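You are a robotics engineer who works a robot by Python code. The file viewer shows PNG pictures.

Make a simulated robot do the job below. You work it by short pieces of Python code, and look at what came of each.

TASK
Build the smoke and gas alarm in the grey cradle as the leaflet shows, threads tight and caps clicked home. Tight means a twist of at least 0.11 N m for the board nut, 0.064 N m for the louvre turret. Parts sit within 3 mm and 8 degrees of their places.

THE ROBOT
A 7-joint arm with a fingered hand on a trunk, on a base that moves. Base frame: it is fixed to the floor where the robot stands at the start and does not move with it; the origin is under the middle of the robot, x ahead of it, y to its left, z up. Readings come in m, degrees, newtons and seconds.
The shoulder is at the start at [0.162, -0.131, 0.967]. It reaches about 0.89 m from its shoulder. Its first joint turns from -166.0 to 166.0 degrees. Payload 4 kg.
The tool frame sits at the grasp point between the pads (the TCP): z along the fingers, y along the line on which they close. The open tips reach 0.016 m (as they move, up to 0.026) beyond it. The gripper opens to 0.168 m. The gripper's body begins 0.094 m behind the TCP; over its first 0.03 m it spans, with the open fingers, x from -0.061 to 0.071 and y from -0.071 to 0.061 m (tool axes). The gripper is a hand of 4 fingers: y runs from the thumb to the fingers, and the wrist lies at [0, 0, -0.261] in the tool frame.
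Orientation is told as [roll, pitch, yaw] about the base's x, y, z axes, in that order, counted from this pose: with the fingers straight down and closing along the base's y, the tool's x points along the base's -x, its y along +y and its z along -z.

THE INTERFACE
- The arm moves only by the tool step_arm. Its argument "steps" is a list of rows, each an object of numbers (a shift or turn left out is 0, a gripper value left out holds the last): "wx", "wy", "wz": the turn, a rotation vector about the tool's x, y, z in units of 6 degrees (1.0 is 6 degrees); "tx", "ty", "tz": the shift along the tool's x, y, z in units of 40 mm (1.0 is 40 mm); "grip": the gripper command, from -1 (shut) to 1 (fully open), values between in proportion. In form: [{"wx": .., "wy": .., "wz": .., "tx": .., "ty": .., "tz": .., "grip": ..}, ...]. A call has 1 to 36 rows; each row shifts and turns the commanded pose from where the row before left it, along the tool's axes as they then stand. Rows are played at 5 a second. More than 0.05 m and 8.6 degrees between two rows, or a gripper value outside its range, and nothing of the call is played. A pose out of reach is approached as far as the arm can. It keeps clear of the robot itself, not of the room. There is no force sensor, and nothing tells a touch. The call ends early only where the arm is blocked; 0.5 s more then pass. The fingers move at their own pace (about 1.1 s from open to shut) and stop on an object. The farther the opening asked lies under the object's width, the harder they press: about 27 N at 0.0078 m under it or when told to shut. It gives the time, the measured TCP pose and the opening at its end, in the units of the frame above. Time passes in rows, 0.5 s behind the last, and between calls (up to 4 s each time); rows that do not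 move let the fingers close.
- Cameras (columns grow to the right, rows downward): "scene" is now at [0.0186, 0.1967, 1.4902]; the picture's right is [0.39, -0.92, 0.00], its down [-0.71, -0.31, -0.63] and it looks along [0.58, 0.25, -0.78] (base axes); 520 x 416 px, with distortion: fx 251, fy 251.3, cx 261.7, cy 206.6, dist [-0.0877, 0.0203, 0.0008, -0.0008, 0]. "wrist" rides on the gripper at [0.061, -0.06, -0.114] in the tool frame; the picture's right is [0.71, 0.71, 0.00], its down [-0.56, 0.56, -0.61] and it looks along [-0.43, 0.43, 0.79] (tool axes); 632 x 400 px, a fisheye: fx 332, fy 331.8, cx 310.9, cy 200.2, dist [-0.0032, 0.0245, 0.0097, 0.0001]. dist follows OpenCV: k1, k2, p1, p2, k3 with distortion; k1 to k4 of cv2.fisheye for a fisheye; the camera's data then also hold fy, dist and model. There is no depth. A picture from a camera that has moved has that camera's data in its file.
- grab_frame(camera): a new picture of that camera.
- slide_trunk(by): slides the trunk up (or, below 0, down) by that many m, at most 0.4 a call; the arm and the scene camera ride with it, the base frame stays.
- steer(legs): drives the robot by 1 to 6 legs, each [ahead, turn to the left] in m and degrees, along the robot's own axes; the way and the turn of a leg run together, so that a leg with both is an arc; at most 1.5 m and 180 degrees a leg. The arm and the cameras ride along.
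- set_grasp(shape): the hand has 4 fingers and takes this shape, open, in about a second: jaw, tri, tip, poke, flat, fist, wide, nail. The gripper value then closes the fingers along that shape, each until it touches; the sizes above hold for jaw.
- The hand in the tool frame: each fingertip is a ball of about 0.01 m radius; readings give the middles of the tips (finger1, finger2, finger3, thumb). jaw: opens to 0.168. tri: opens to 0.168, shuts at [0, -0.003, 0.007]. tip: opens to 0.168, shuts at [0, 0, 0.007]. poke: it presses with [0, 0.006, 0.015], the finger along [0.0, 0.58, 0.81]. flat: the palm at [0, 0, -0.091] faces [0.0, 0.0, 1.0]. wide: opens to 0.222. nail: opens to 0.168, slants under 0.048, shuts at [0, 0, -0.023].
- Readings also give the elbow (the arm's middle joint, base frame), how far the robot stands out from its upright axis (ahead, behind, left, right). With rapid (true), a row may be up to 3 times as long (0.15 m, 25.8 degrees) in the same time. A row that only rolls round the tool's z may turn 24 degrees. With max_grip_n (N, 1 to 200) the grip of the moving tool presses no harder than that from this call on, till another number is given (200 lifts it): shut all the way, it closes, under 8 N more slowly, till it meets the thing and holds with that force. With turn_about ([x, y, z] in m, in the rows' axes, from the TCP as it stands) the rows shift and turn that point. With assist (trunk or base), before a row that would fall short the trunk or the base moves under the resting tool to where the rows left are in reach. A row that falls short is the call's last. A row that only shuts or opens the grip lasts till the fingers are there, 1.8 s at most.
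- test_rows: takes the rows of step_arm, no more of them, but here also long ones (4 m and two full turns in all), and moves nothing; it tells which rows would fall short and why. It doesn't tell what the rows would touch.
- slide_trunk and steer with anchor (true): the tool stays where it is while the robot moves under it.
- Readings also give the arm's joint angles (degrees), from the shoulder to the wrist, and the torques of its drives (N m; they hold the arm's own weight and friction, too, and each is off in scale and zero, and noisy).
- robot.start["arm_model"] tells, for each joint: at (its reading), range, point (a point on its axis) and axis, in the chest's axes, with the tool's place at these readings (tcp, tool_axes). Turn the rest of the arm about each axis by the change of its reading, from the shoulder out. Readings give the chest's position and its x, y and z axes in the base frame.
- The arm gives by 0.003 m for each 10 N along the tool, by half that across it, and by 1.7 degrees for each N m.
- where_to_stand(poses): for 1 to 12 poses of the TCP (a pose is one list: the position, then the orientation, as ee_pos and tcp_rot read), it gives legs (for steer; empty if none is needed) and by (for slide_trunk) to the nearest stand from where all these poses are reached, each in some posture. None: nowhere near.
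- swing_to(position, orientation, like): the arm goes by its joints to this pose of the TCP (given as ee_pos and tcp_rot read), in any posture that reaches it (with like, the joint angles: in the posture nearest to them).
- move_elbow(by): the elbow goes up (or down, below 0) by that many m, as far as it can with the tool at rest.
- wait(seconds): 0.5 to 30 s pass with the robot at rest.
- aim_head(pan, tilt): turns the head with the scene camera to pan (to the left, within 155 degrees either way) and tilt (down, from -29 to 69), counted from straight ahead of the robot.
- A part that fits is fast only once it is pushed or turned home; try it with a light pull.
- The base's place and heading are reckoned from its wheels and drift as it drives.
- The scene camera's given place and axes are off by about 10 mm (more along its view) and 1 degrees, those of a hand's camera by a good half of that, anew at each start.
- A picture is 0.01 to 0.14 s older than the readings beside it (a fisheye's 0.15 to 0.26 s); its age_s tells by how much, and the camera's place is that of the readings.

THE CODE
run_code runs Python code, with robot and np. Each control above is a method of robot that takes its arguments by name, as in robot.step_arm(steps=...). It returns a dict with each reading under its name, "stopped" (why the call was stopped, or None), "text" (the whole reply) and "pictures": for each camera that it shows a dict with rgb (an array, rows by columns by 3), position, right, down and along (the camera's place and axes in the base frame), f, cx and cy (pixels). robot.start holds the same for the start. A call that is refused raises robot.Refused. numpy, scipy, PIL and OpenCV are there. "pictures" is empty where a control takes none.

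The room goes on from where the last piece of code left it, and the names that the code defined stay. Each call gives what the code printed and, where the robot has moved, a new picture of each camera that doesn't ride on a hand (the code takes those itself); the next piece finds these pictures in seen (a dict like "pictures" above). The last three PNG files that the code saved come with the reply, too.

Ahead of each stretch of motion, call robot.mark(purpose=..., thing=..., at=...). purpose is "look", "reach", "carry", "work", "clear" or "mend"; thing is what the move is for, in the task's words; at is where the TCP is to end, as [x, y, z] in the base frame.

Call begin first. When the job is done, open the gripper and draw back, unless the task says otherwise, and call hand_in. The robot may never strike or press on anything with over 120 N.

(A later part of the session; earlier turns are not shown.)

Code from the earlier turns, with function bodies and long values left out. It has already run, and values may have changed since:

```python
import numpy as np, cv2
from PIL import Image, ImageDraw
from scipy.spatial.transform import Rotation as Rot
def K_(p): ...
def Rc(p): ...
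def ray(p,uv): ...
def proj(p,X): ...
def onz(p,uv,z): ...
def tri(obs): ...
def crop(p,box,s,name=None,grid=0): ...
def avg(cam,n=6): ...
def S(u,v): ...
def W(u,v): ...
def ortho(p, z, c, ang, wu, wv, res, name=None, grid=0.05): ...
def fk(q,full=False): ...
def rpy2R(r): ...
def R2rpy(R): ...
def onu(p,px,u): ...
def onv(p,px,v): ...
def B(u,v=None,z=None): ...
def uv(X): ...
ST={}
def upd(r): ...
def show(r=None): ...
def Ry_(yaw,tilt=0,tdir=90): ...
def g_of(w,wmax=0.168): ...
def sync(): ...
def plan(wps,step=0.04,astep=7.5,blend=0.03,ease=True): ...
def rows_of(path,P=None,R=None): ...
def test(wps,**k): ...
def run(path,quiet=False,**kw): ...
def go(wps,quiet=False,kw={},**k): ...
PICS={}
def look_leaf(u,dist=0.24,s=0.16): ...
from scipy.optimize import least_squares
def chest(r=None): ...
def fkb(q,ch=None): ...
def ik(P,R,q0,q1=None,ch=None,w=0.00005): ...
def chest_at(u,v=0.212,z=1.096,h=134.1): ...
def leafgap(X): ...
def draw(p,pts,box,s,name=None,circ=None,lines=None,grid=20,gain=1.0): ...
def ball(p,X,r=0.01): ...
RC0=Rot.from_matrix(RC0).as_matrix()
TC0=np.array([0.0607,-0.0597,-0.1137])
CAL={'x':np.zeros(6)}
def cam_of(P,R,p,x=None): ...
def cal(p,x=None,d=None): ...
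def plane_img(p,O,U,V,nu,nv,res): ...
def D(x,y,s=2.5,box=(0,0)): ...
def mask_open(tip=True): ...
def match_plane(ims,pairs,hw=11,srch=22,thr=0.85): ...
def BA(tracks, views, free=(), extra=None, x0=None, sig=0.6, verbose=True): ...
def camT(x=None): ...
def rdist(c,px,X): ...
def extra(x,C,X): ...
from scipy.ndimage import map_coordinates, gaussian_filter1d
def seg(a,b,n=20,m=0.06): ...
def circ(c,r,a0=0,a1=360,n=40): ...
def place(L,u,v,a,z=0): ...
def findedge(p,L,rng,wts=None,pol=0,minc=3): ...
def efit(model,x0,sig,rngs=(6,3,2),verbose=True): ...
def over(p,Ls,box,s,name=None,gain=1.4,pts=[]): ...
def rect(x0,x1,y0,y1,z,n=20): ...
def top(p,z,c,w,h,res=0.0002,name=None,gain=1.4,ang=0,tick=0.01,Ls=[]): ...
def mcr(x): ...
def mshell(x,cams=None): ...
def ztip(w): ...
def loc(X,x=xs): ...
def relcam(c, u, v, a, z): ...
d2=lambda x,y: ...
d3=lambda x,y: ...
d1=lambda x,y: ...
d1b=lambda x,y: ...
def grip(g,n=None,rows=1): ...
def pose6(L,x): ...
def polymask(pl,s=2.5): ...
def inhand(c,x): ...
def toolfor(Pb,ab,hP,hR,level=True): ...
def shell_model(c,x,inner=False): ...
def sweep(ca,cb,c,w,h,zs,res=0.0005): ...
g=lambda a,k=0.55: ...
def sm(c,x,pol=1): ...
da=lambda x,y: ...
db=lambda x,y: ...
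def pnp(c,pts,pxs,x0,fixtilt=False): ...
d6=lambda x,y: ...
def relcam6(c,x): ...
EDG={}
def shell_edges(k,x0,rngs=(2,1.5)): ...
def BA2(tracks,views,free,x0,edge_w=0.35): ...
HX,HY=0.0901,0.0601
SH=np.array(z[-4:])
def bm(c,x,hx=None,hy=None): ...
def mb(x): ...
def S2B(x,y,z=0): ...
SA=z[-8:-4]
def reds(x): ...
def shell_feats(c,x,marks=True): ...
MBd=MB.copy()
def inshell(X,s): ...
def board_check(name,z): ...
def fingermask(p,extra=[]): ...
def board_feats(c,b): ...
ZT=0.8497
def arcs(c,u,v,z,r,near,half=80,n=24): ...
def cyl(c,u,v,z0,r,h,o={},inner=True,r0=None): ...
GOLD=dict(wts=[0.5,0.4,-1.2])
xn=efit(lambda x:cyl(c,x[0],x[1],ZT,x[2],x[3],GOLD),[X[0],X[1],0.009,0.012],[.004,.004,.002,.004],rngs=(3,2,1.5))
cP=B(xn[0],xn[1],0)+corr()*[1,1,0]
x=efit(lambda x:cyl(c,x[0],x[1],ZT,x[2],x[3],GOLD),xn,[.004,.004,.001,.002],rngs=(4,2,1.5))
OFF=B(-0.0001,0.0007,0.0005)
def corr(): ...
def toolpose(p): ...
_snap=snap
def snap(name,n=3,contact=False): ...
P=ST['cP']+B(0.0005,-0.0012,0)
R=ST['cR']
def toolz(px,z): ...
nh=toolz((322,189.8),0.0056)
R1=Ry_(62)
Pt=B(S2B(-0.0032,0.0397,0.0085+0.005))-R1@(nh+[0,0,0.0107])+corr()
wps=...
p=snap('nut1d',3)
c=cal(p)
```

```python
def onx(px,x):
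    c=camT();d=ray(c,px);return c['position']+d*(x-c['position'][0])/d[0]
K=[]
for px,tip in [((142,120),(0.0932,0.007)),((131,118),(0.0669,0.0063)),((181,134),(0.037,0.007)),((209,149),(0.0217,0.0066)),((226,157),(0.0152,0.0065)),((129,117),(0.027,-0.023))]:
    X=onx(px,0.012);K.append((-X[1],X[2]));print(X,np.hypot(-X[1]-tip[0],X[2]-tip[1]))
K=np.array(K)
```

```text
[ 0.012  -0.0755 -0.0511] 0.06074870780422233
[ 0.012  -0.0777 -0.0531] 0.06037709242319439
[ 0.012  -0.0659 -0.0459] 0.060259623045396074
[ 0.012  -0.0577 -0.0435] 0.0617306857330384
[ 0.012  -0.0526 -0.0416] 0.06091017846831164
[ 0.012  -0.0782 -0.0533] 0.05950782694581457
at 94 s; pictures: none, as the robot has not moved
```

```python
lib8=r'''
FD=np.array([[1,0,0],[0,1,0],[-1,0,0],[0,-1,0.]])
def knuckle(r,z):
    b=np.array([0.032,-0.115]);t=np.array([r,z]);d=np.linalg.norm(t-b);L1,L2=0.077,0.0605
    a=(L1*L1-L2*L2+d*d)/(2*d);h=np.sqrt(max(L1*L1-a*a,0));e=(t-b)/d
    return b+a*e+h*np.array([e[1],-e[0]])
def hand_balls(tips,n=9):
    out=[]
    for d,t in zip(FD,tips):
        t=np.array(t);k=knuckle(t@d,t[2]);K=d*k[0]+[0,0,k[1]];Bs=d*0.032+[0,0,-0.115]
        out+=[(t+(K-t)*s,0.0118+0.002*s) for s in np.linspace(0,1,n)]+[(K+(Bs-K)*s,0.0145) for s in np.linspace(0,0.8,n)]
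    return out
def automask(tips,grow=0.001):
    m=np.full((400,632),255,np.uint8);c=camT()
    for X,r in hand_balls(tips,14):
        if np.linalg.norm(X-c['position'])>r+grow+0.002: cv2.fillPoly(m,[np.round(proj(c,ball(c,X,r+grow))).astype(np.int32)],0)
    cv2.fillPoly(m,[(np.array([(240,1000),(280,850),(400,800),(580,810),(600,930),(790,950),(900,880),(1020,845),(1140,845),(1200,780),(1400,800),(1420,900),(1480,1000)])/2.5).astype(np.int32)],0)
    return m
def view(name,n=3,contact=False):
    p=snap(name,n,contact);p['mask']=automask(p['tips']);return cal(p)
def held_mask(c,pts,r):
    m=c['mask'].copy()
    for X in pts: cv2.fillPoly(m,[np.round(proj(c,ball(c,np.array(X),r))).astype(np.int32)],0)
    q=dict(c);q['mask']=m;return q
'''
exec(lib8); open('lib8.py','w').write(lib8)
_fe=findedge
def findedge(p,L,rng,ridge=False,**o):
    if not ridge: return _fe(p,L,rng,**o)
    q=proj(p,B(L)).reshape(-1,2);t=np.gradient(q,axis=0);t/=np.linalg.norm(t,axis=1)[:,None];n=np.c_[t[:,1],-t[:,0]]
    s=np.arange(-rng-3,rng+3.01,0.25);prof=0
    for k in (-1,0,1):
        xy=q[:,None,:]+s[None,:,None]*n[:,None,:]+k*t[:,None,:]
        prof=prof+map_coordinates(p['rgb'][...,0].astype(float),[xy[...,1],xy[...,0]],order=1,mode='nearest')/3
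    G=gaussian_filter1d(prof,2.5,axis=1)-gaussian_filter1d(prof,7,axis=1);Gm=G.copy();Gm[:,:12]=-1e9;Gm[:,-12:]=-1e9
    i=Gm.argmax(1);k=np.arange(len(q));a,b,c=G[k,i-1],G[k,i],G[k,i+1]
    ok=(b>=a)&(b>=c)&(b>4)&(q[:,0]>3)&(q[:,0]<628)&(q[:,1]>3)&(q[:,1]<396)
    off=s[i]+0.125*(a-c)/np.minimum(a-2*b+c,-1e-9)*ok
    if p.get('mask') is not None: ok&=p['mask'][np.clip(q[:,1].astype(int),0,399),np.clip(q[:,0].astype(int),0,631)]>0
    return q+off[:,None]*n,n,ok
for k in ('board9','board10','nut1d'): PICS[k]['mask']=automask(PICS[k]['tips'])
PICS['board10']['contact']=True
cv=[cal(k) for k in ('board9','board10','nut1d')]
def m3(x):
    out=[]
    for i,c in enumerate(cv):
        s=x[4*i:4*i+4]; out+=shell_feats(c,s,marks=i<2)+[(c,place(circ((x[12],x[13],x[14]),x[15],n=60),*s),dict(ridge=True))]
    return out
x=efit(m3,list(SH)*3+[0.0461,0.0185,-0.003,0.028],[.002,.002,.2,.0015]*3+[.002,.002,.002,.001],rngs=(4,2,1.5))
CIR=x[12:]; s=x[8:12]; c=cv[2]
nb=c['tP']+c['tR']@(nh+[0,0,0.0107]); print('nut bottom in shell',inshell(uv(nb),s))
im=over(c,[L for cc_,L,_ in m3(x) if cc_ is c]+[place(circ((-0.0032,0.0397,-0.003),0.003,n=16),*s)],(150,0,550,290),3.8,'a.png',gain=1.8)
Image.fromarray((c['rgb']*(0.5+0.5*(c['mask']>0))[...,None]).astype(np.uint8)).save('b.png')
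```

```text
fit [ 0.3032  0.4991 -0.7957  0.8736  0.3035  0.4999 -0.7749  0.8714  0.3014
  0.4994 -0.8223  0.8688  0.0455  0.0173 -0.0014  0.0277] n 483 med 0.14 inl 0.99
nut bottom in shell [-0.001   0.0387  0.0175]
at 94 s; pictures: a.png, b.png
```

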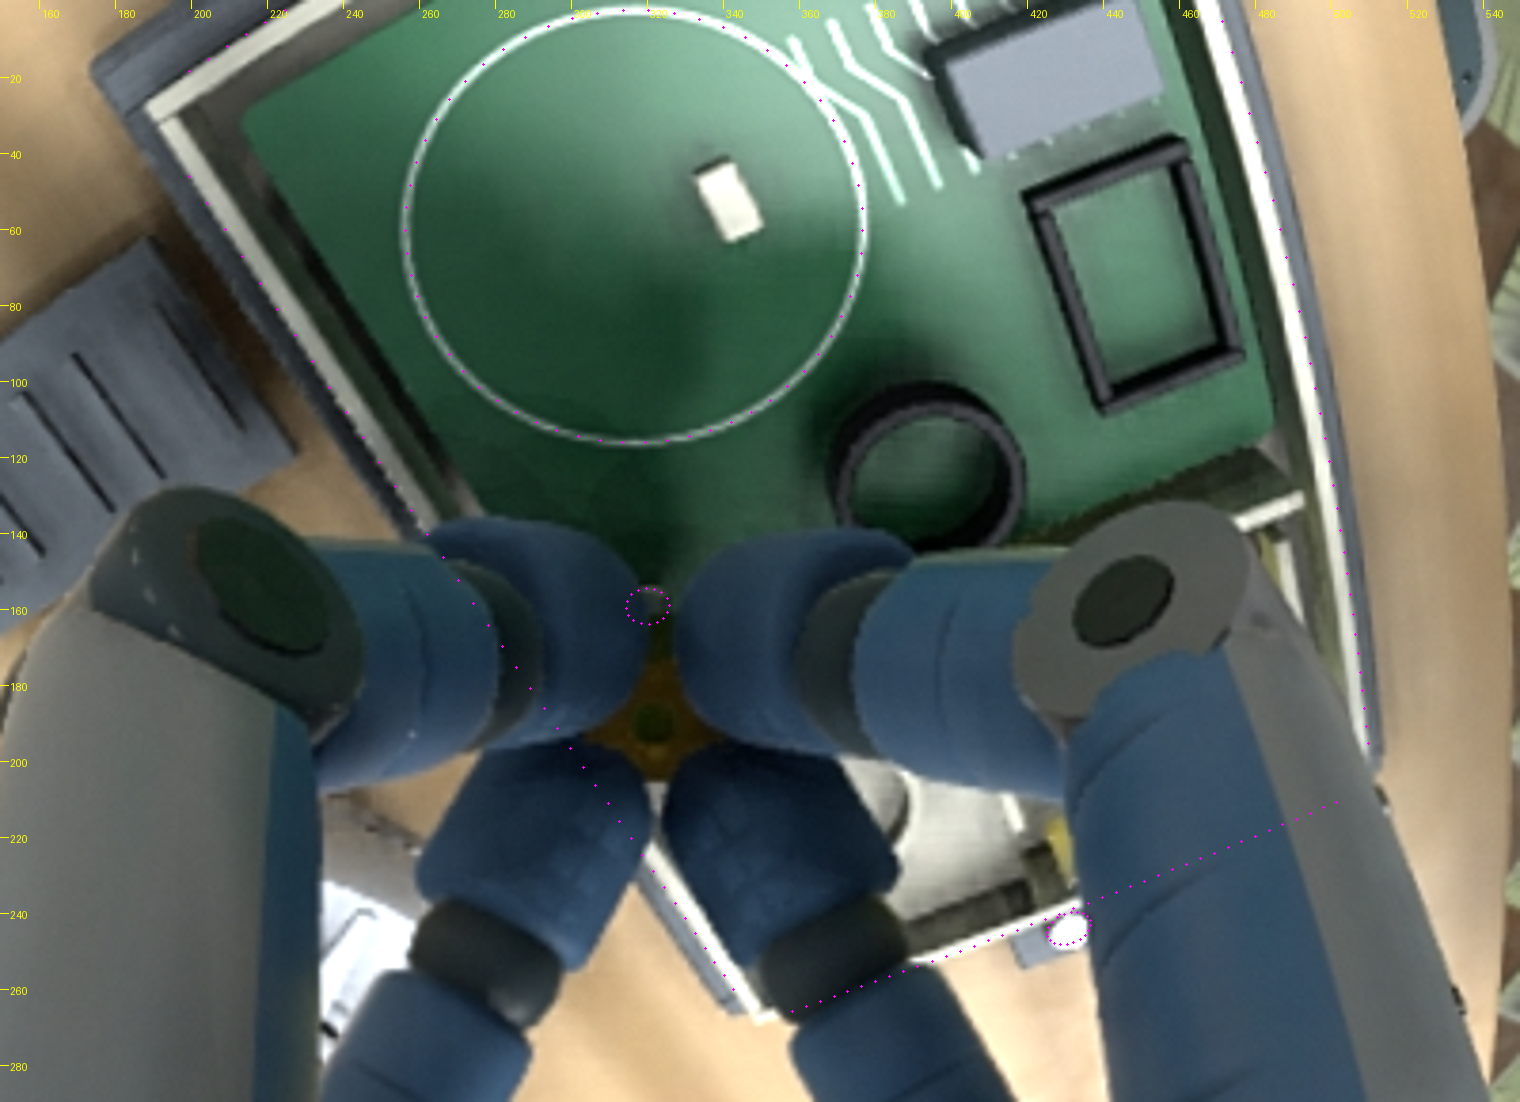

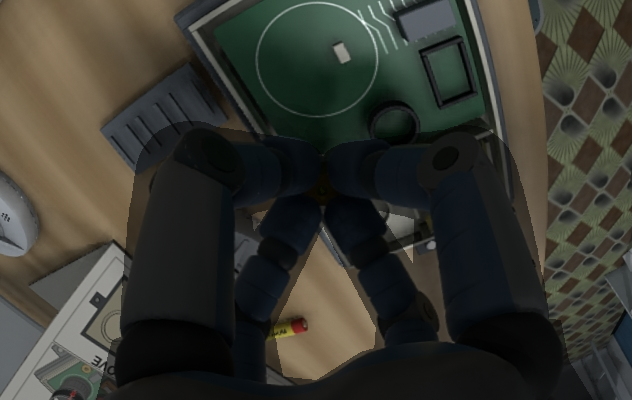

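```python
def tq(): return np.array(ST['r']['joint torques'])
P=ST['cP'].copy()
go(dict(P=[P[0],P[1],0.8925],step=0.003))
c=view('nut1e',2); crop(c['rgb']*2.5,(270,110,380,215),9,'b.png',grid=10)
```

```text
t 95.1 uvz [0.3    0.5373 0.8934] rot [0.1, -0.1, 62.0] w 0.0247 jaw stop None
  q [44.7, 83.8, 7.2, 133.2, -0.1, 39.6, -146.2] tq [0.17, 0.44, -9.23, -3.91, 0.27, -0.05, -0.03] chestz 1.0968 base [0.299  0.2005] 134.1
  err uvz mm [-0.4  0.2  0.9] deg [0.07 0.12 0.  ]
at 95 s; pictures: scene, b.png
```

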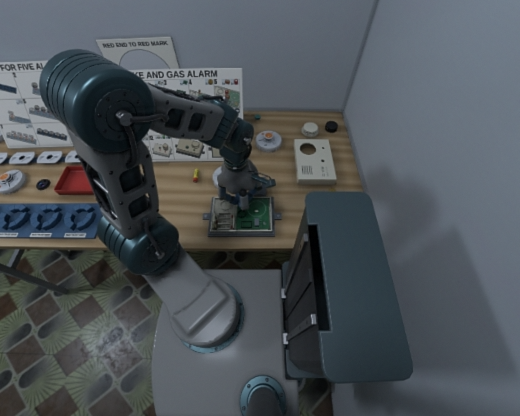

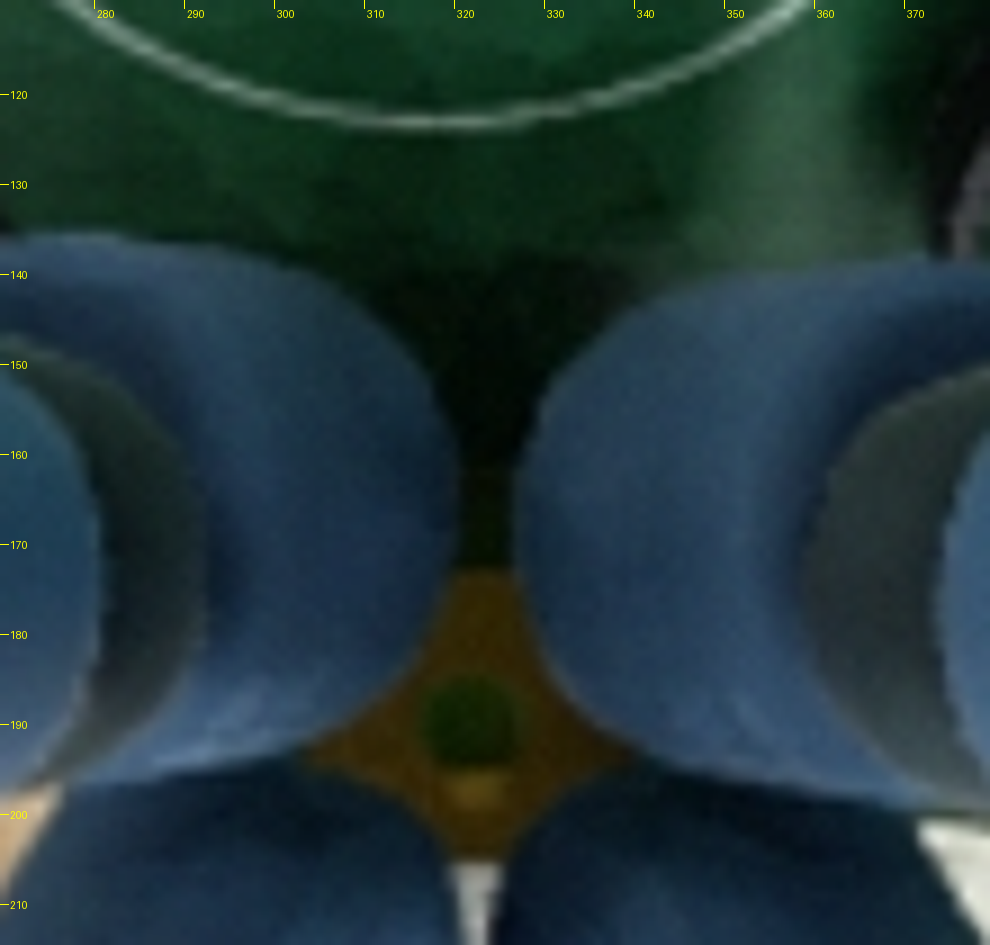

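```python
go(dict(P=[P[0],P[1],0.8865],step=0.003))
print(ST['r']['fingertips'])
c=view('nut1f',2,True); crop(c['rgb']*2.5,(270,110,380,215),9,'b.png',grid=10)
```

```text
t 96.2 uvz [0.3002 0.537  0.8897] rot [-0.1, -0.1, 62.0] w 0.0247 jaw stop None
  q [44.7, 83.6, 8.0, 133.4, -0.1, 38.6, -146.1] tq [1.08, 1.2, -8.08, -3.17, 0.89, -0.23, -0.05] chestz 1.0969 base [0.299  0.2005] 134.1
  err uvz mm [-0.1 -0.1  3.2] deg [ 0.12 -0.07 -0.  ]
[[0.0155, 0.0001, 0.0032], [0.0, 0.0143, 0.004], [-0.0154, 0.0008, 0.0038], [0.0003, -0.0162, 0.0034]]
at 96 s; pictures: scene, b.png
```

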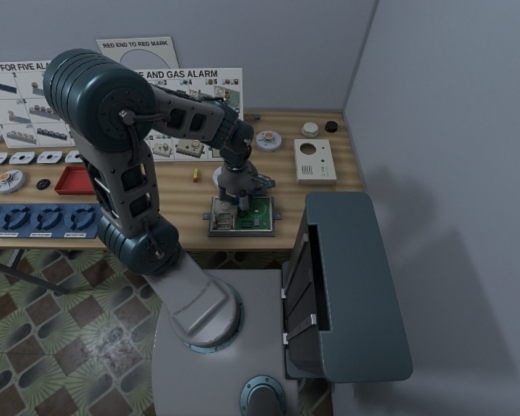

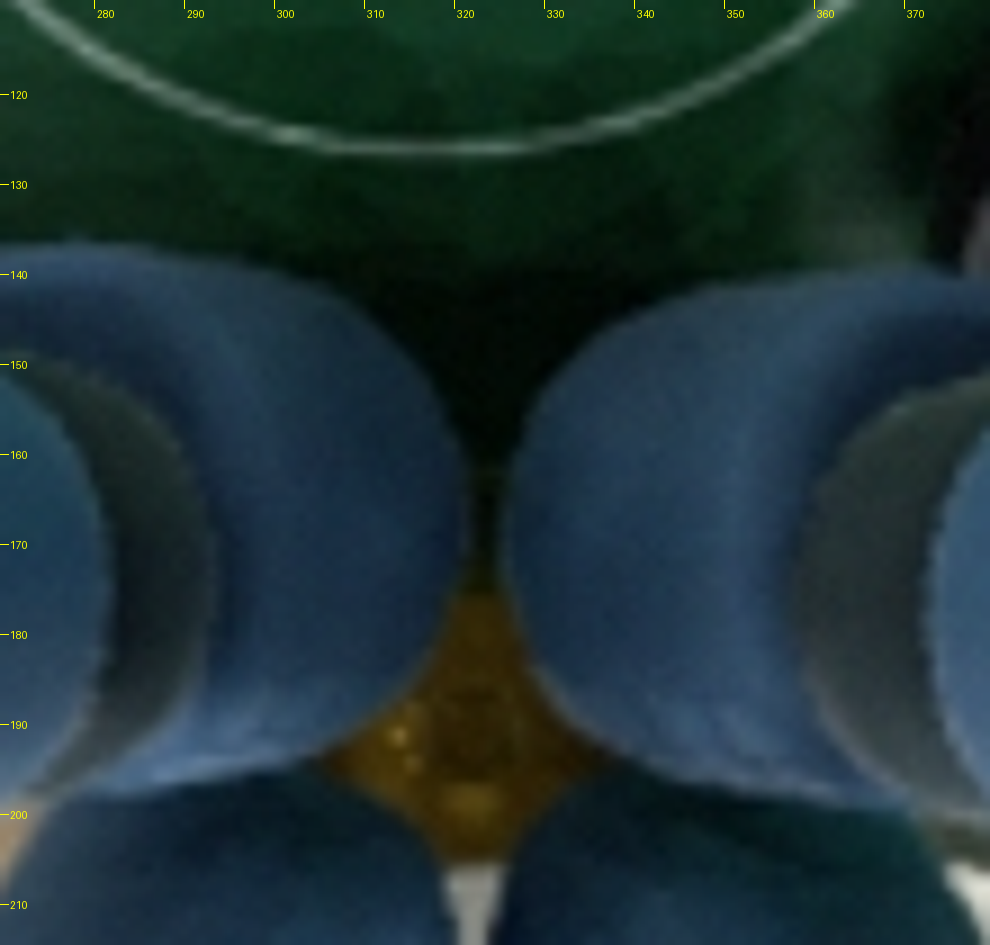

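```python
def spin(deg,dz=0,rate=15,g=None,kw={}):
    """clockwise from above by deg about the tool axis"""
    n=int(np.ceil(abs(deg)/(rate if dz==0 else min(rate,8.2))));P=ST['cP'].copy();R=ST['cR'].copy();g=ST['g'] if g is None else g
    path=[(P+[0,0,dz*(i+1)/n],R@Rot.from_euler('z',deg*(i+1)/n,degrees=True).as_matrix(),g) for i in range(n)]
    rows=rows_of(path)
    if dz==0: rows=[dict(wz=r['wz'],grip=r['grip']) for r in rows]
    r=upd(robot.step_arm(steps=rows,**kw));ST['cP'],ST['cR'],ST['g']=path[-1]
    e=uv(ST['P']-ST['cP'])*1000;a=np.degrees(Rot.from_matrix(ST['R']@ST['cR'].T).as_rotvec())[2]
    print('q7',r['joint angles'][6],'z',r['ee_pos'][2],'err',np.round(e,1),'lag',round(a,2),'tq',r['joint torques'],'w',r['grip_width'],r['stopped'] or '')
    return r
robot.mark(purpose='work',thing='board nut',at=list(ST['P']))
for i in range(3):
    r=spin(60)
    c=view('nut1t%d'%i,2,True)
    if abs(r['joint torques'][6])>0.16: break
im=Image.new('RGB',(1500,700))
for j in range(i+1): im.paste(crop(g(PICS['nut1t%d'%j]['rgb']*2,.7),(295,135,350,212),9),(500*j,0))
im.save('a.png')
```

```text
q7 -86.0 z 0.888 err [-0.4  1.2  1.5] lag -0.0 tq [1.18, 1.49, -7.66, -2.69, 1.27, 0.04, 0.05] w 0.0249 
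q7 -26.2 z 0.8889 err [0.8 2.1 2.4] lag 0.1 tq [0.49, 0.44, -7.6, -2.55, 0.95, 0.82, 0.01] w 0.0249 
q7 33.6 z 0.8896 err [0.1 1.2 3.1] lag -0.0 tq [0.26, 0.48, -8.09, -2.12, 0.36, 0.79, -0.03] w 0.0247
at 100 s; pictures: scene, a.png
```

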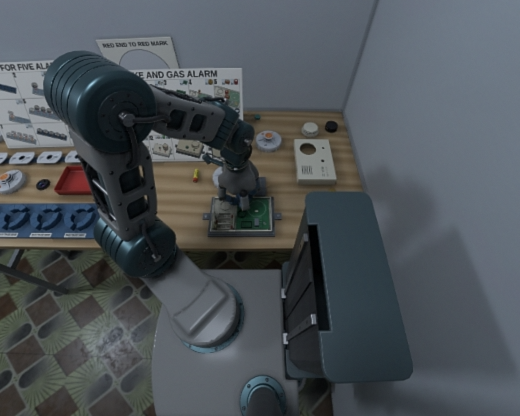

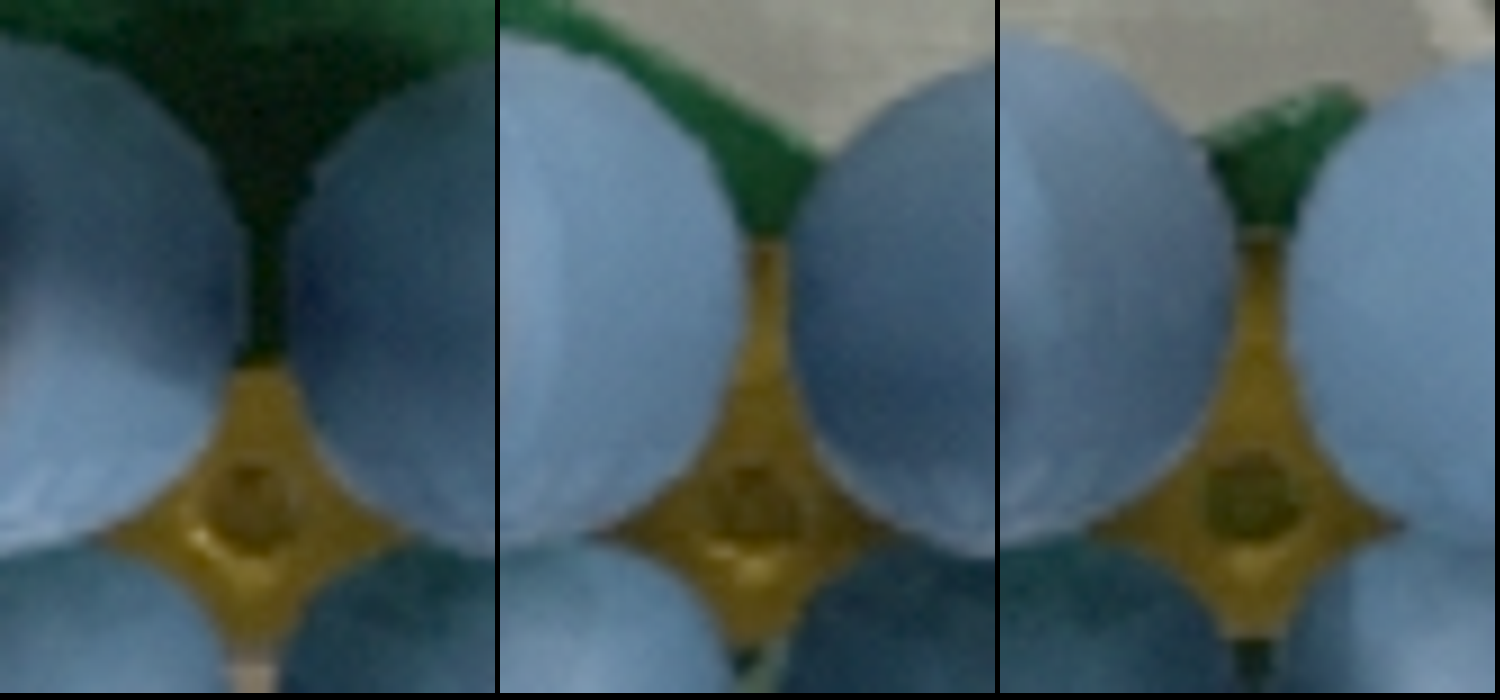

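```python
ks=[]
for i,a in enumerate((45,45,42)):
    r=spin(a)
    c=view('nut1u%d'%i,2,True); ks.append('nut1u%d'%i)
    if abs(r['joint torques'][6])>0.18: break
im=Image.new('RGB',(1500,700))
for j,k in enumerate(ks): im.paste(crop(g(PICS[k]['rgb']*2,.7),(295,135,350,212),9),(500*j,0))
im.save('a.png')
```

```text
q7 78.6 z 0.8892 err [0.1 0.5 2.7] lag -0.1 tq [-0.29, 0.22, -7.8, -2.51, 0.11, 0.27, -0.03] w 0.0248 
q7 123.8 z 0.8884 err [0.8 0.  1.9] lag -0.1 tq [0.55, 0.21, -8.32, -3.7, 0.24, -0.18, -0.04] w 0.0252 
q7 165.6 z 0.888 err [-0.9 -0.4  1.5] lag -0.0 tq [1.39, -0.16, -8.82, -5.05, 0.33, -0.67, 0.0] w 0.0252
at 104 s; pictures: scene, a.png
```

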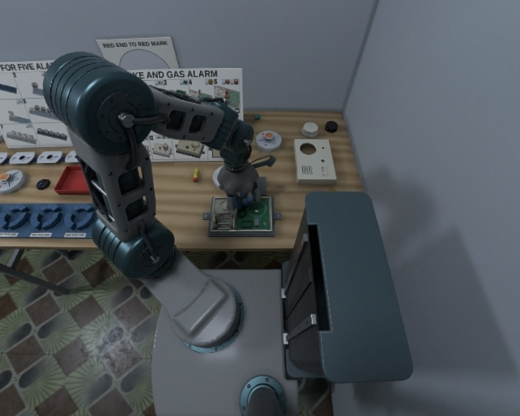

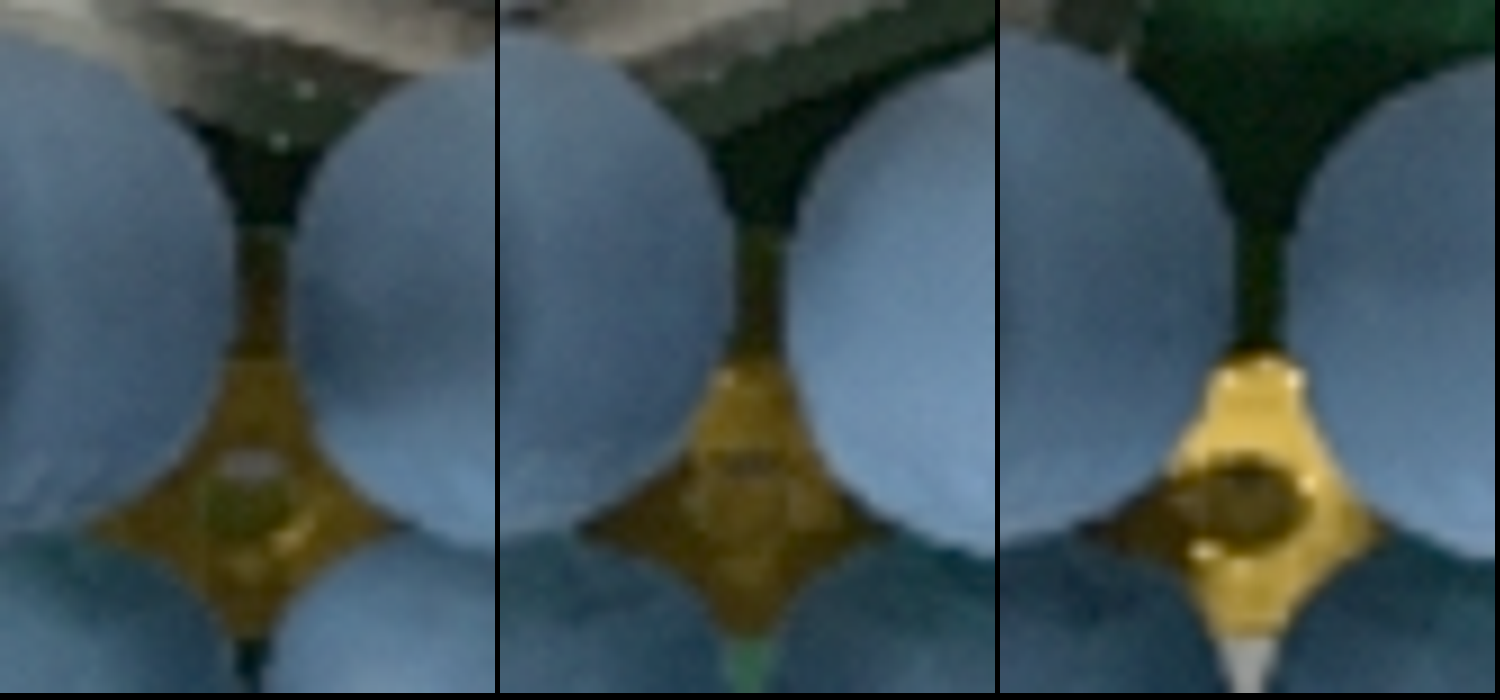

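```python
P=ST['cP'].copy();R=ST['cR']
run([(P+[0,0,0.003],R,g_of(0.024)),(P+[0,0,0.006],R,g_of(0.030)),(P+[0,0,0.008],R,g_of(0.032))],quiet=True)
c=view('nut1v',2)
spin(-312,rate=24)
c=view('nut1w',3)
def nut_z(c,ctr,z0,r=0.0087,h=0.0107,sig=0.0003):
    x=efit(lambda x:[(c,arcs(c,x[0],x[1],x[2],r,False,110),GOLD),(c,arcs(c,x[0],x[1],x[2],r,True,60),{}),(c,arcs(c,x[0],x[1],x[2]-h,r,True,70),GOLD)],[ctr[0],ctr[1],z0],[sig,sig,0.003],rngs=(4,2,1.5)); return x
s=efit(lambda x:shell_feats(c,x)+[(c,place(circ(CIR[:3],CIR[3],n=60),*x),dict(ridge=True))],SH,[.002,.002,.2,.0015],rngs=(4,2,1.5))
x=nut_z(c,place([-0.0032,0.0397,0],*s),s[3]+0.010); print('nut top over rim',x[2]-s[3])
over(c,[circ(x,0.0087),circ(x-[0,0,0.0107],0.0087)],(260,120,390,230),10,'a.png',gain=2)
```

```text
err uvz mm [-0.1  0.9 -0.2] deg [-0.05  0.13 -0.3 ]
q7 -146.2 z 0.895 err [1.1 0.8 0.5] lag 0.3 tq [0.78, 0.33, -8.94, -3.96, 0.08, 0.04, -0.02] w 0.0327 
fit [ 0.3021  0.4993 -0.3883  0.8706] n 108 med 0.08 inl 1.0
fit [0.2993 0.5395 0.8824] n 52 med 0.13 inl 0.96
nut top over rim 0.011831509861937373
at 108 s; pictures: scene, a.png
```

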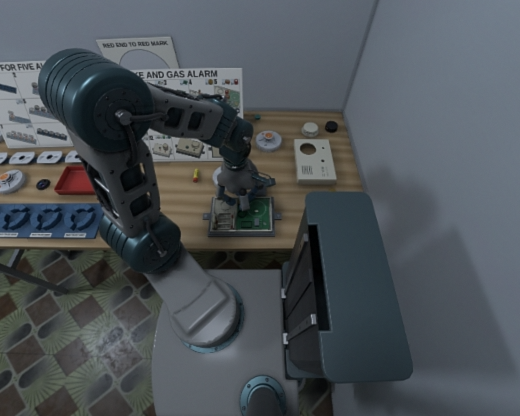

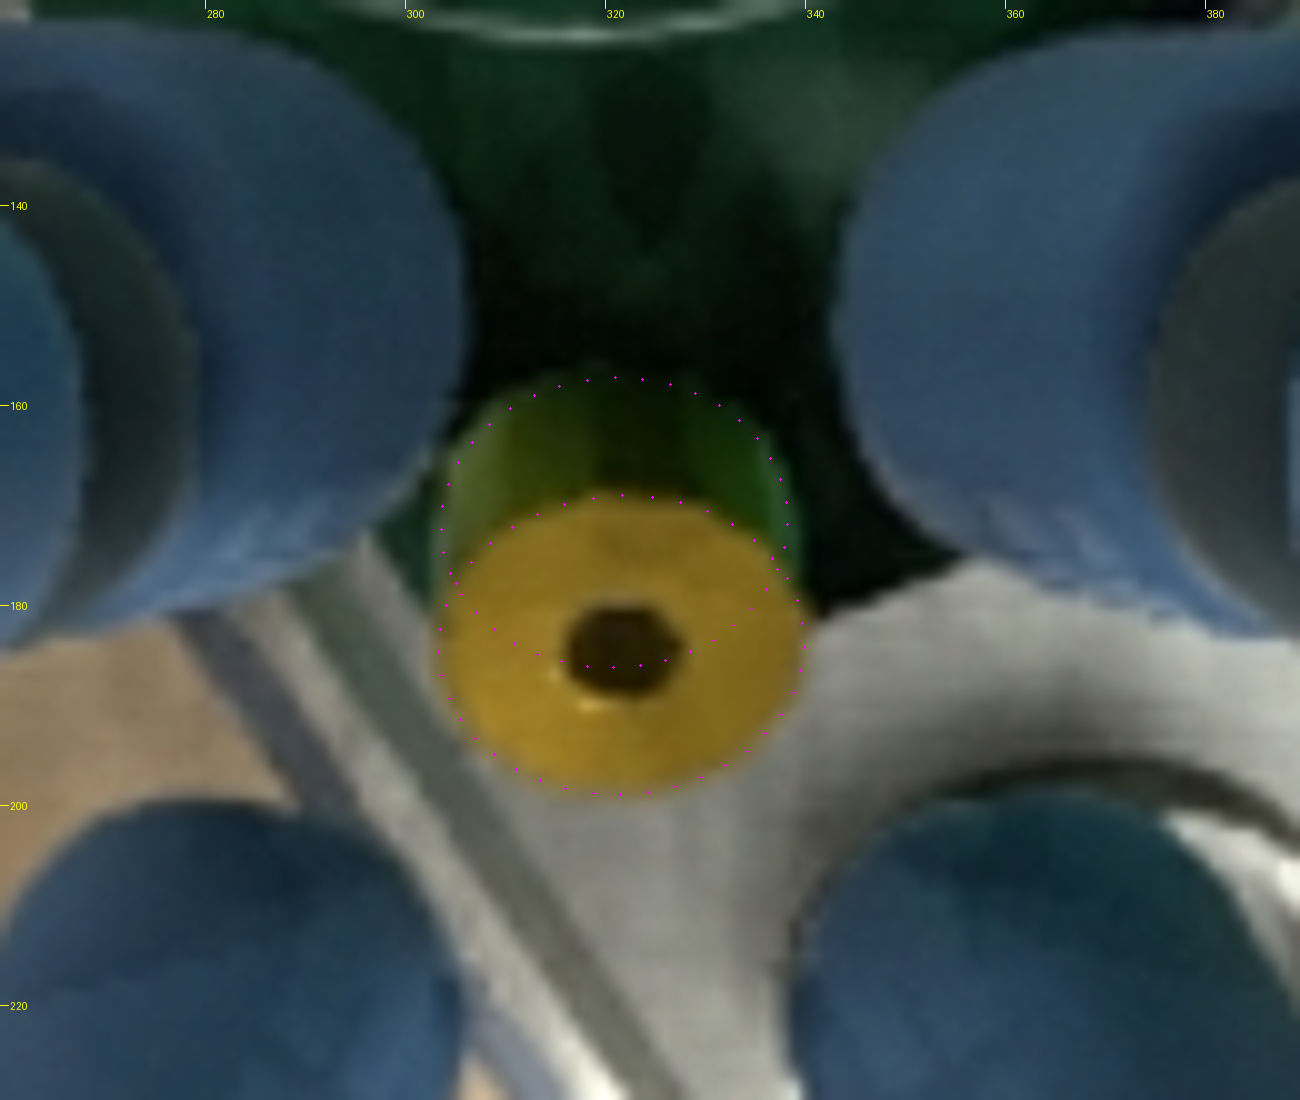

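```python
def allf(c,x,circle=True):
    return shell_feats(c,x)+([(c,place(circ(CIR[:3],CIR[3],n=60),*x),dict(ridge=True))] if circle else [])
OBS={}
def collect(k,x0,circle=True,mask=None,tag=1):
    p=PICS[k]
    if mask is not None: p['mask']=mask
    c=cal(p);x=efit(lambda x:allf(c,x,circle),x0,[.002,.002,.3,.002],rngs=(4,2,1.5),verbose=False)
    c6=relcam(c,*x); 
    y=efit(lambda y:[(c6,pose6(L,y),o) for _,L,o in allf(c6,[0,0,0,0],circle)],[0]*6,[.002,.002,.3,.002,.5,.5],rngs=(1.5,),verbose=False)
    O=[]
    for j,(_,L,o) in enumerate(allf(c6,[0,0,0,0],circle)):
        m,n,ok=findedge(c6,pose6(L,y),1.5,**o); r=((proj(c6,B(pose6(L,y)))-m)*n).sum(1); ok&=abs(r)<0.7
        O.append((ok,m[ok],n[ok]))
    OBS[k]=(tag,circle,O); print(k,np.round(x,4),np.round(y,4),[int(o[0].sum()) for o in O][:4],sum(int(o[0].sum()) for o in O))
for k in ['nut1e','nut1f']: pass
for k in ['board9','board10','nut1d','nut1e','nut1t0','nut1t1','nut1t2','nut1u0','nut1u1','nut1u2','nut1v','nut1w']: collect(k,SH)
for k in ['shell10','press2','side1']: collect(k,SH,False,automask(PICS[k]['tips']))
for k in ['board6','board7']: collect(k,SH,False,automask(PICS[k]['tips'])&MBd)
```

```text
board9 [ 0.3032  0.4991 -0.7964  0.8736] [ 0.0001 -0.0001  0.0382  0.0002 -0.3034  0.1805] [21, 37, 23, 16] 223
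board10 [ 0.3035  0.4999 -0.7752  0.8714] [ 0.     -0.     -0.0031 -0.      0.0151  0.0391] [17, 16, 22, 11] 145
nut1d [ 0.3014  0.4994 -0.8236  0.8688] [ 0.     -0.0001  0.0522  0.      0.3098  0.1103] [20, 5, 17, 2] 100
nut1e [ 0.3019  0.4987 -0.7581  0.8696] [ 0.     -0.0001  0.061   0.      0.2319  0.1632] [22, 5, 22, 1] 106
nut1t0 [ 0.3028  0.4997 -1.4222  0.8702] [ 0.0003 -0.      0.1282  0.      0.3252  0.4529] [0, 28, 0, 24] 141
nut1t1 [ 0.3029  0.499  -2.0618  0.8709] [-0.0001  0.0001 -0.0334  0.     -0.1858 -0.2824] [29, 6, 9, 12] 104
nut1t2 [ 0.3018  0.4979 -2.5738  0.8709] [-0.     -0.0001 -0.0067 -0.0002  0.0818 -0.2505] [11, 21, 15, 37] 118
nut1u0 [ 0.302   0.4978 -2.1152  0.8716] [-0.0001 -0.0003 -0.1462 -0.0003 -0.2015  0.1163] [10, 0, 14, 8] 49
nut1u1 [ 0.3022  0.4991 -0.882   0.8721] [ 0.0001 -0.0001 -0.1062 -0.0001 -0.0299  0.1336] [12, 12, 11, 0] 40
nut1u2 [ 0.3014  0.498  -1.2006  0.8719] [ 0.0001 -0.0002 -0.0295 -0.0003 -0.5219  0.5634] [10, 31, 15, 18] 126
nut1v [ 0.3004  0.4988 -0.9206  0.8711] [ 0.     -0.0002  0.0071 -0.0004 -0.3921  0.4108] [7, 31, 12, 20] 117
nut1w [ 0.3021  0.4993 -0.3731  0.8705] [ 0.     -0.0001  0.0542  0.      0.119   0.1111] [17, 6, 24, 2] 107
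shell10 [ 0.3035  0.4986 -0.8432  0.8724] [ 0.0001 -0.      0.0322  0.0001 -0.0435  0.1361] [29, 34, 40, 29] 230
press2 [ 0.3033  0.4986 -0.9055  0.8721] [ 0.0001  0.0001  0.0379 -0.0004  0.1045  0.399 ] [18, 1, 8, 28] 140
side1 [ 0.3031  0.4989 -0.8102  0.8717] [-0.0001 -0.      0.0868  0.0002  0.0093  0.2738] [18, 40, 26, 0] 104
board6 [ 0.3041  0.4989 -1.0349  0.8701] [ 0.0002 -0.0001  0.0562  0.0002 -0.2941  0.2823] [22, 0, 0, 3] 103
board7 [ 0.3044  0.499  -0.8653  0.8697] [ 0.     -0.      0.0094  0.     -0.0469  0.0315] [21, 0, 0, 17] 125
at 108 s; pictures: none, as the robot has not moved
```

```python
im=Image.new('RGB',(1580,2000))
for j,k in enumerate(('nut1t2','nut1w')):
    c=cal(k); Ls=[L for _,L,_ in allf(c,SH)]+[place(L,*SH) for L in rect(-0.1015,0.1015,-0.0715,0.0715,-0.013,50)]
    im.paste(over(c,Ls,(0,0,632,400),2.5,gain=1.6),(0,1000*j))
im.crop((0,0,1580,1000)).save('a.png'); im.crop((0,1000,1580,2000)).save('b.png')
```

```text
at 108 s; pictures: a.png, b.png
```

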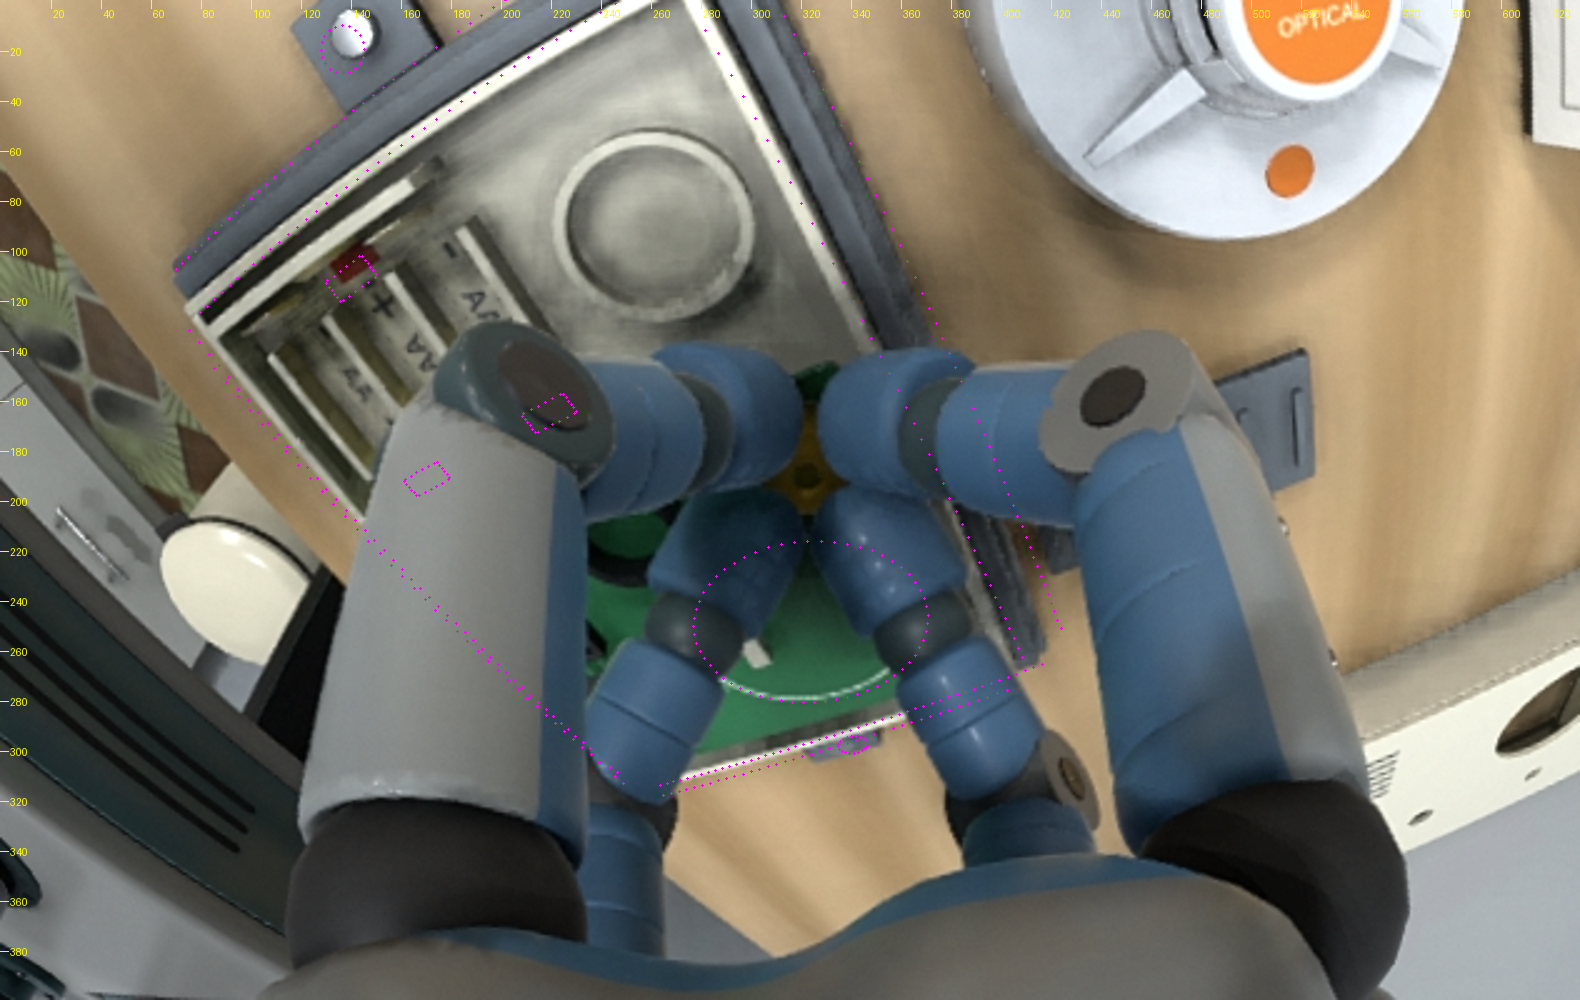

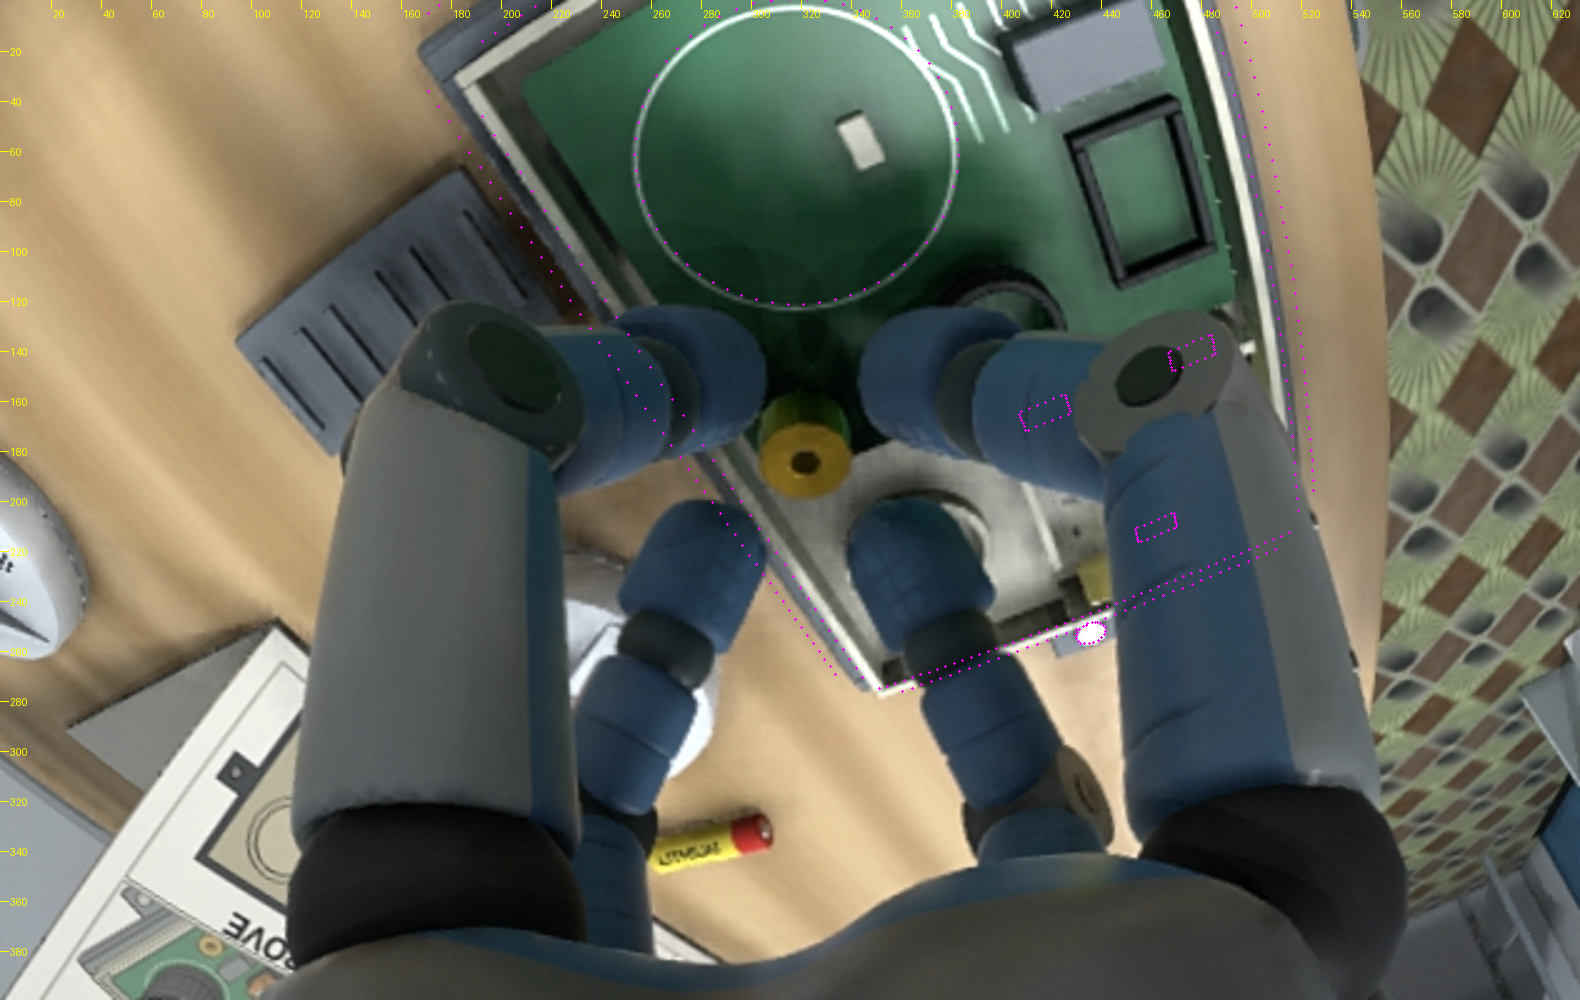

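```python
r=upd(robot.wait(seconds=0.5)); show()
c=view('nut1x',3); collect('nut1x',SH)
print(np.abs(PICS['nut1x']['rgb']-PICS['nut1w']['rgb']).mean(),PICS['nut1x']['age_s'],PICS['nut1w']['age_s'])
```

```text
t 108.8 uvz [0.3007 0.5375 0.8944] rot [0.0, -0.1, 62.1] w 0.0327 jaw stop None
  q [46.4, 81.9, 6.1, 134.2, -0.1, 39.7, -146.2] tq [0.06, -0.27, -8.84, -4.35, 0.06, -0.02, 0.0] chestz 1.0968 base [0.299  0.2005] 134.1
nut1x [ 0.3017  0.499  -0.902   0.8707] [ 0.     -0.0001  0.1071  0.0001  0.2648  0.3128] [17, 5, 23, 3] 106
3.2099446202531645 0.236 0.26
at 109 s; pictures: scene
```

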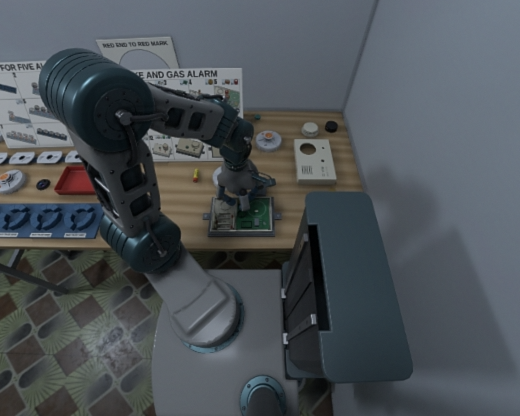

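```python
spun=['nut1t0','nut1t1','nut1t2','nut1u0','nut1u1','nut1u2','nut1w']
vs=list(OBS)+['shell1','shell2','shell3','crad1']
def BA3():
    nv=len(vs);z0=np.r_[CAL['x'],np.zeros(6*nv),SH,SA,CIR]
    def f(z):
        m=z[6+6*nv:];r=[];pr=[z[:3]/0.006,z[3:6]/0.012,extra(z[:6],0,0)*0.7]
        for i,k in enumerate(vs):
            d=z[6+6*i:12+6*i];c=cal(PICS[k],z[:6],d)
            s=np.array([.0006,.0006,.0008,.0015,.0015,.03 if k in spun else .002]);pr.append(d/s)
            if k in OBS:
                tag,ci,O=OBS[k];Ls=[L for _,L,_ in shell_feats(c,m[:4])]+([place(circ(m[8:11],m[11],n=60),*m[:4])] if ci else [])
                X=np.concatenate([L[o[0]] for L,o in zip(Ls,O)]);mm=np.concatenate([o[1] for o in O]);n=np.concatenate([o[2] for o in O])
            else:
                L,mm,n=EDG[k];X=place(L*[HX,HY,0],*m[4:8])
            r.append(((proj(c,B(X))-mm)*n).sum(1)/0.8)
        r=np.concatenate(r);return np.concatenate([np.sign(r)*np.sqrt(2*np.log1p(r*r/2))]+pr)
    sc=np.full(len(z0),0.001);sc[-10]=sc[-6]=0.1
    s=least_squares(f,z0,x_scale=sc,max_nfev=12);cov=np.linalg.inv(s.jac.T@s.jac)
    print('cal mm',s.x[:3]*1000,'deg',np.degrees(s.x[3:6]),'sd',np.sqrt(np.diag(cov))[:3]*1000,np.degrees(np.sqrt(np.diag(cov))[3:6]),s.cost)
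    for i,k in enumerate(vs): print(k,np.round(uv(s.x[6+6*i:9+6*i])*1000,1),np.round(uv(np.degrees(s.x[9+6*i:12+6*i])),2))
    print(s.x[6+6*nv:],extra(s.x[:6],0,0));return s.x
z3=BA3()
```

```text
cal mm [-1.7409 -8.4672 -1.7493] deg [-0.1808  0.3173 -0.1201] sd [0.2495 0.2166 1.8776] [0.0489 0.038  0.1208] 139.9995187135531
board9 [ 0.2 -0.1 -2.4] [ 0.08 -0.08 -0.09]
board10 [ 0.  -0.8 -0.3] [ 0.   -0.03 -0.05]
nut1d [ 0.5 -0.2  2. ] [-0.04  0.01  0.  ]
nut1e [0.1 0.5 1.3] [-0.02  0.01 -0.07]
nut1t0 [-0.5 -0.2  0.7] [-0.04 -0.14  0.46]
nut1t1 [-0.1 -0.  -0. ] [0.05 0.1  1.23]
nut1t2 [0.5 0.1 0.3] [-0.02  0.05  1.77]
nut1u0 [-0.  -0.1 -0.2] [ 0.02 -0.03  1.28]
nut1u1 [-0.4 -1.1 -0.5] [ 0.01 -0.    0.11]
nut1u2 [-0.1  0.5 -0.8] [ 0.   -0.13  0.28]
nut1v [ 1.1 -0.3  0.2] [-0.01 -0.07 -0.02]
nut1w [ 0.2 -0.1  0.4] [-0.01  0.02 -0.5 ]
shell10 [-0.4  0.7 -2.9] [ 0.02 -0.06  0.06]
press2 [ 0.2 -0.  -0.2] [ 0.02 -0.11  0.08]
side1 [-0.2  0.3 -0. ] [-0.01  0.   -0.08]
board6 [-0.6  0.4  0.8] [ 0.03 -0.11  0.12]
board7 [-0.8  0.2  1.4] [ 0.03 -0.01  0.02]
nut1x [0.2 0.2 0.2] [-0.02 -0.02  0.02]
shell1 [ 0.8 -1.1 -0.2] [-0.04 -0.03 -0.05]
shell2 [ 0.2  0.1 -0.7] [-0.02  0.02 -0.02]
shell3 [-0.9  0.2  0. ] [0.   0.03 0.08]
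crad1 [-0.2  0.8  0.8] [ 0.04  0.04 -0.11]
[ 0.3026  0.4985 -0.7904  0.87    0.0253  0.5159 14.0851  0.8611  0.0457
  0.0173 -0.0016  0.0277] [ 1.3563 -1.7823  0.3868  0.9554  0.1053  2.3833  1.9374  0.1577  0.1086]
at 109 s; pictures: none, as the robot has not moved
```

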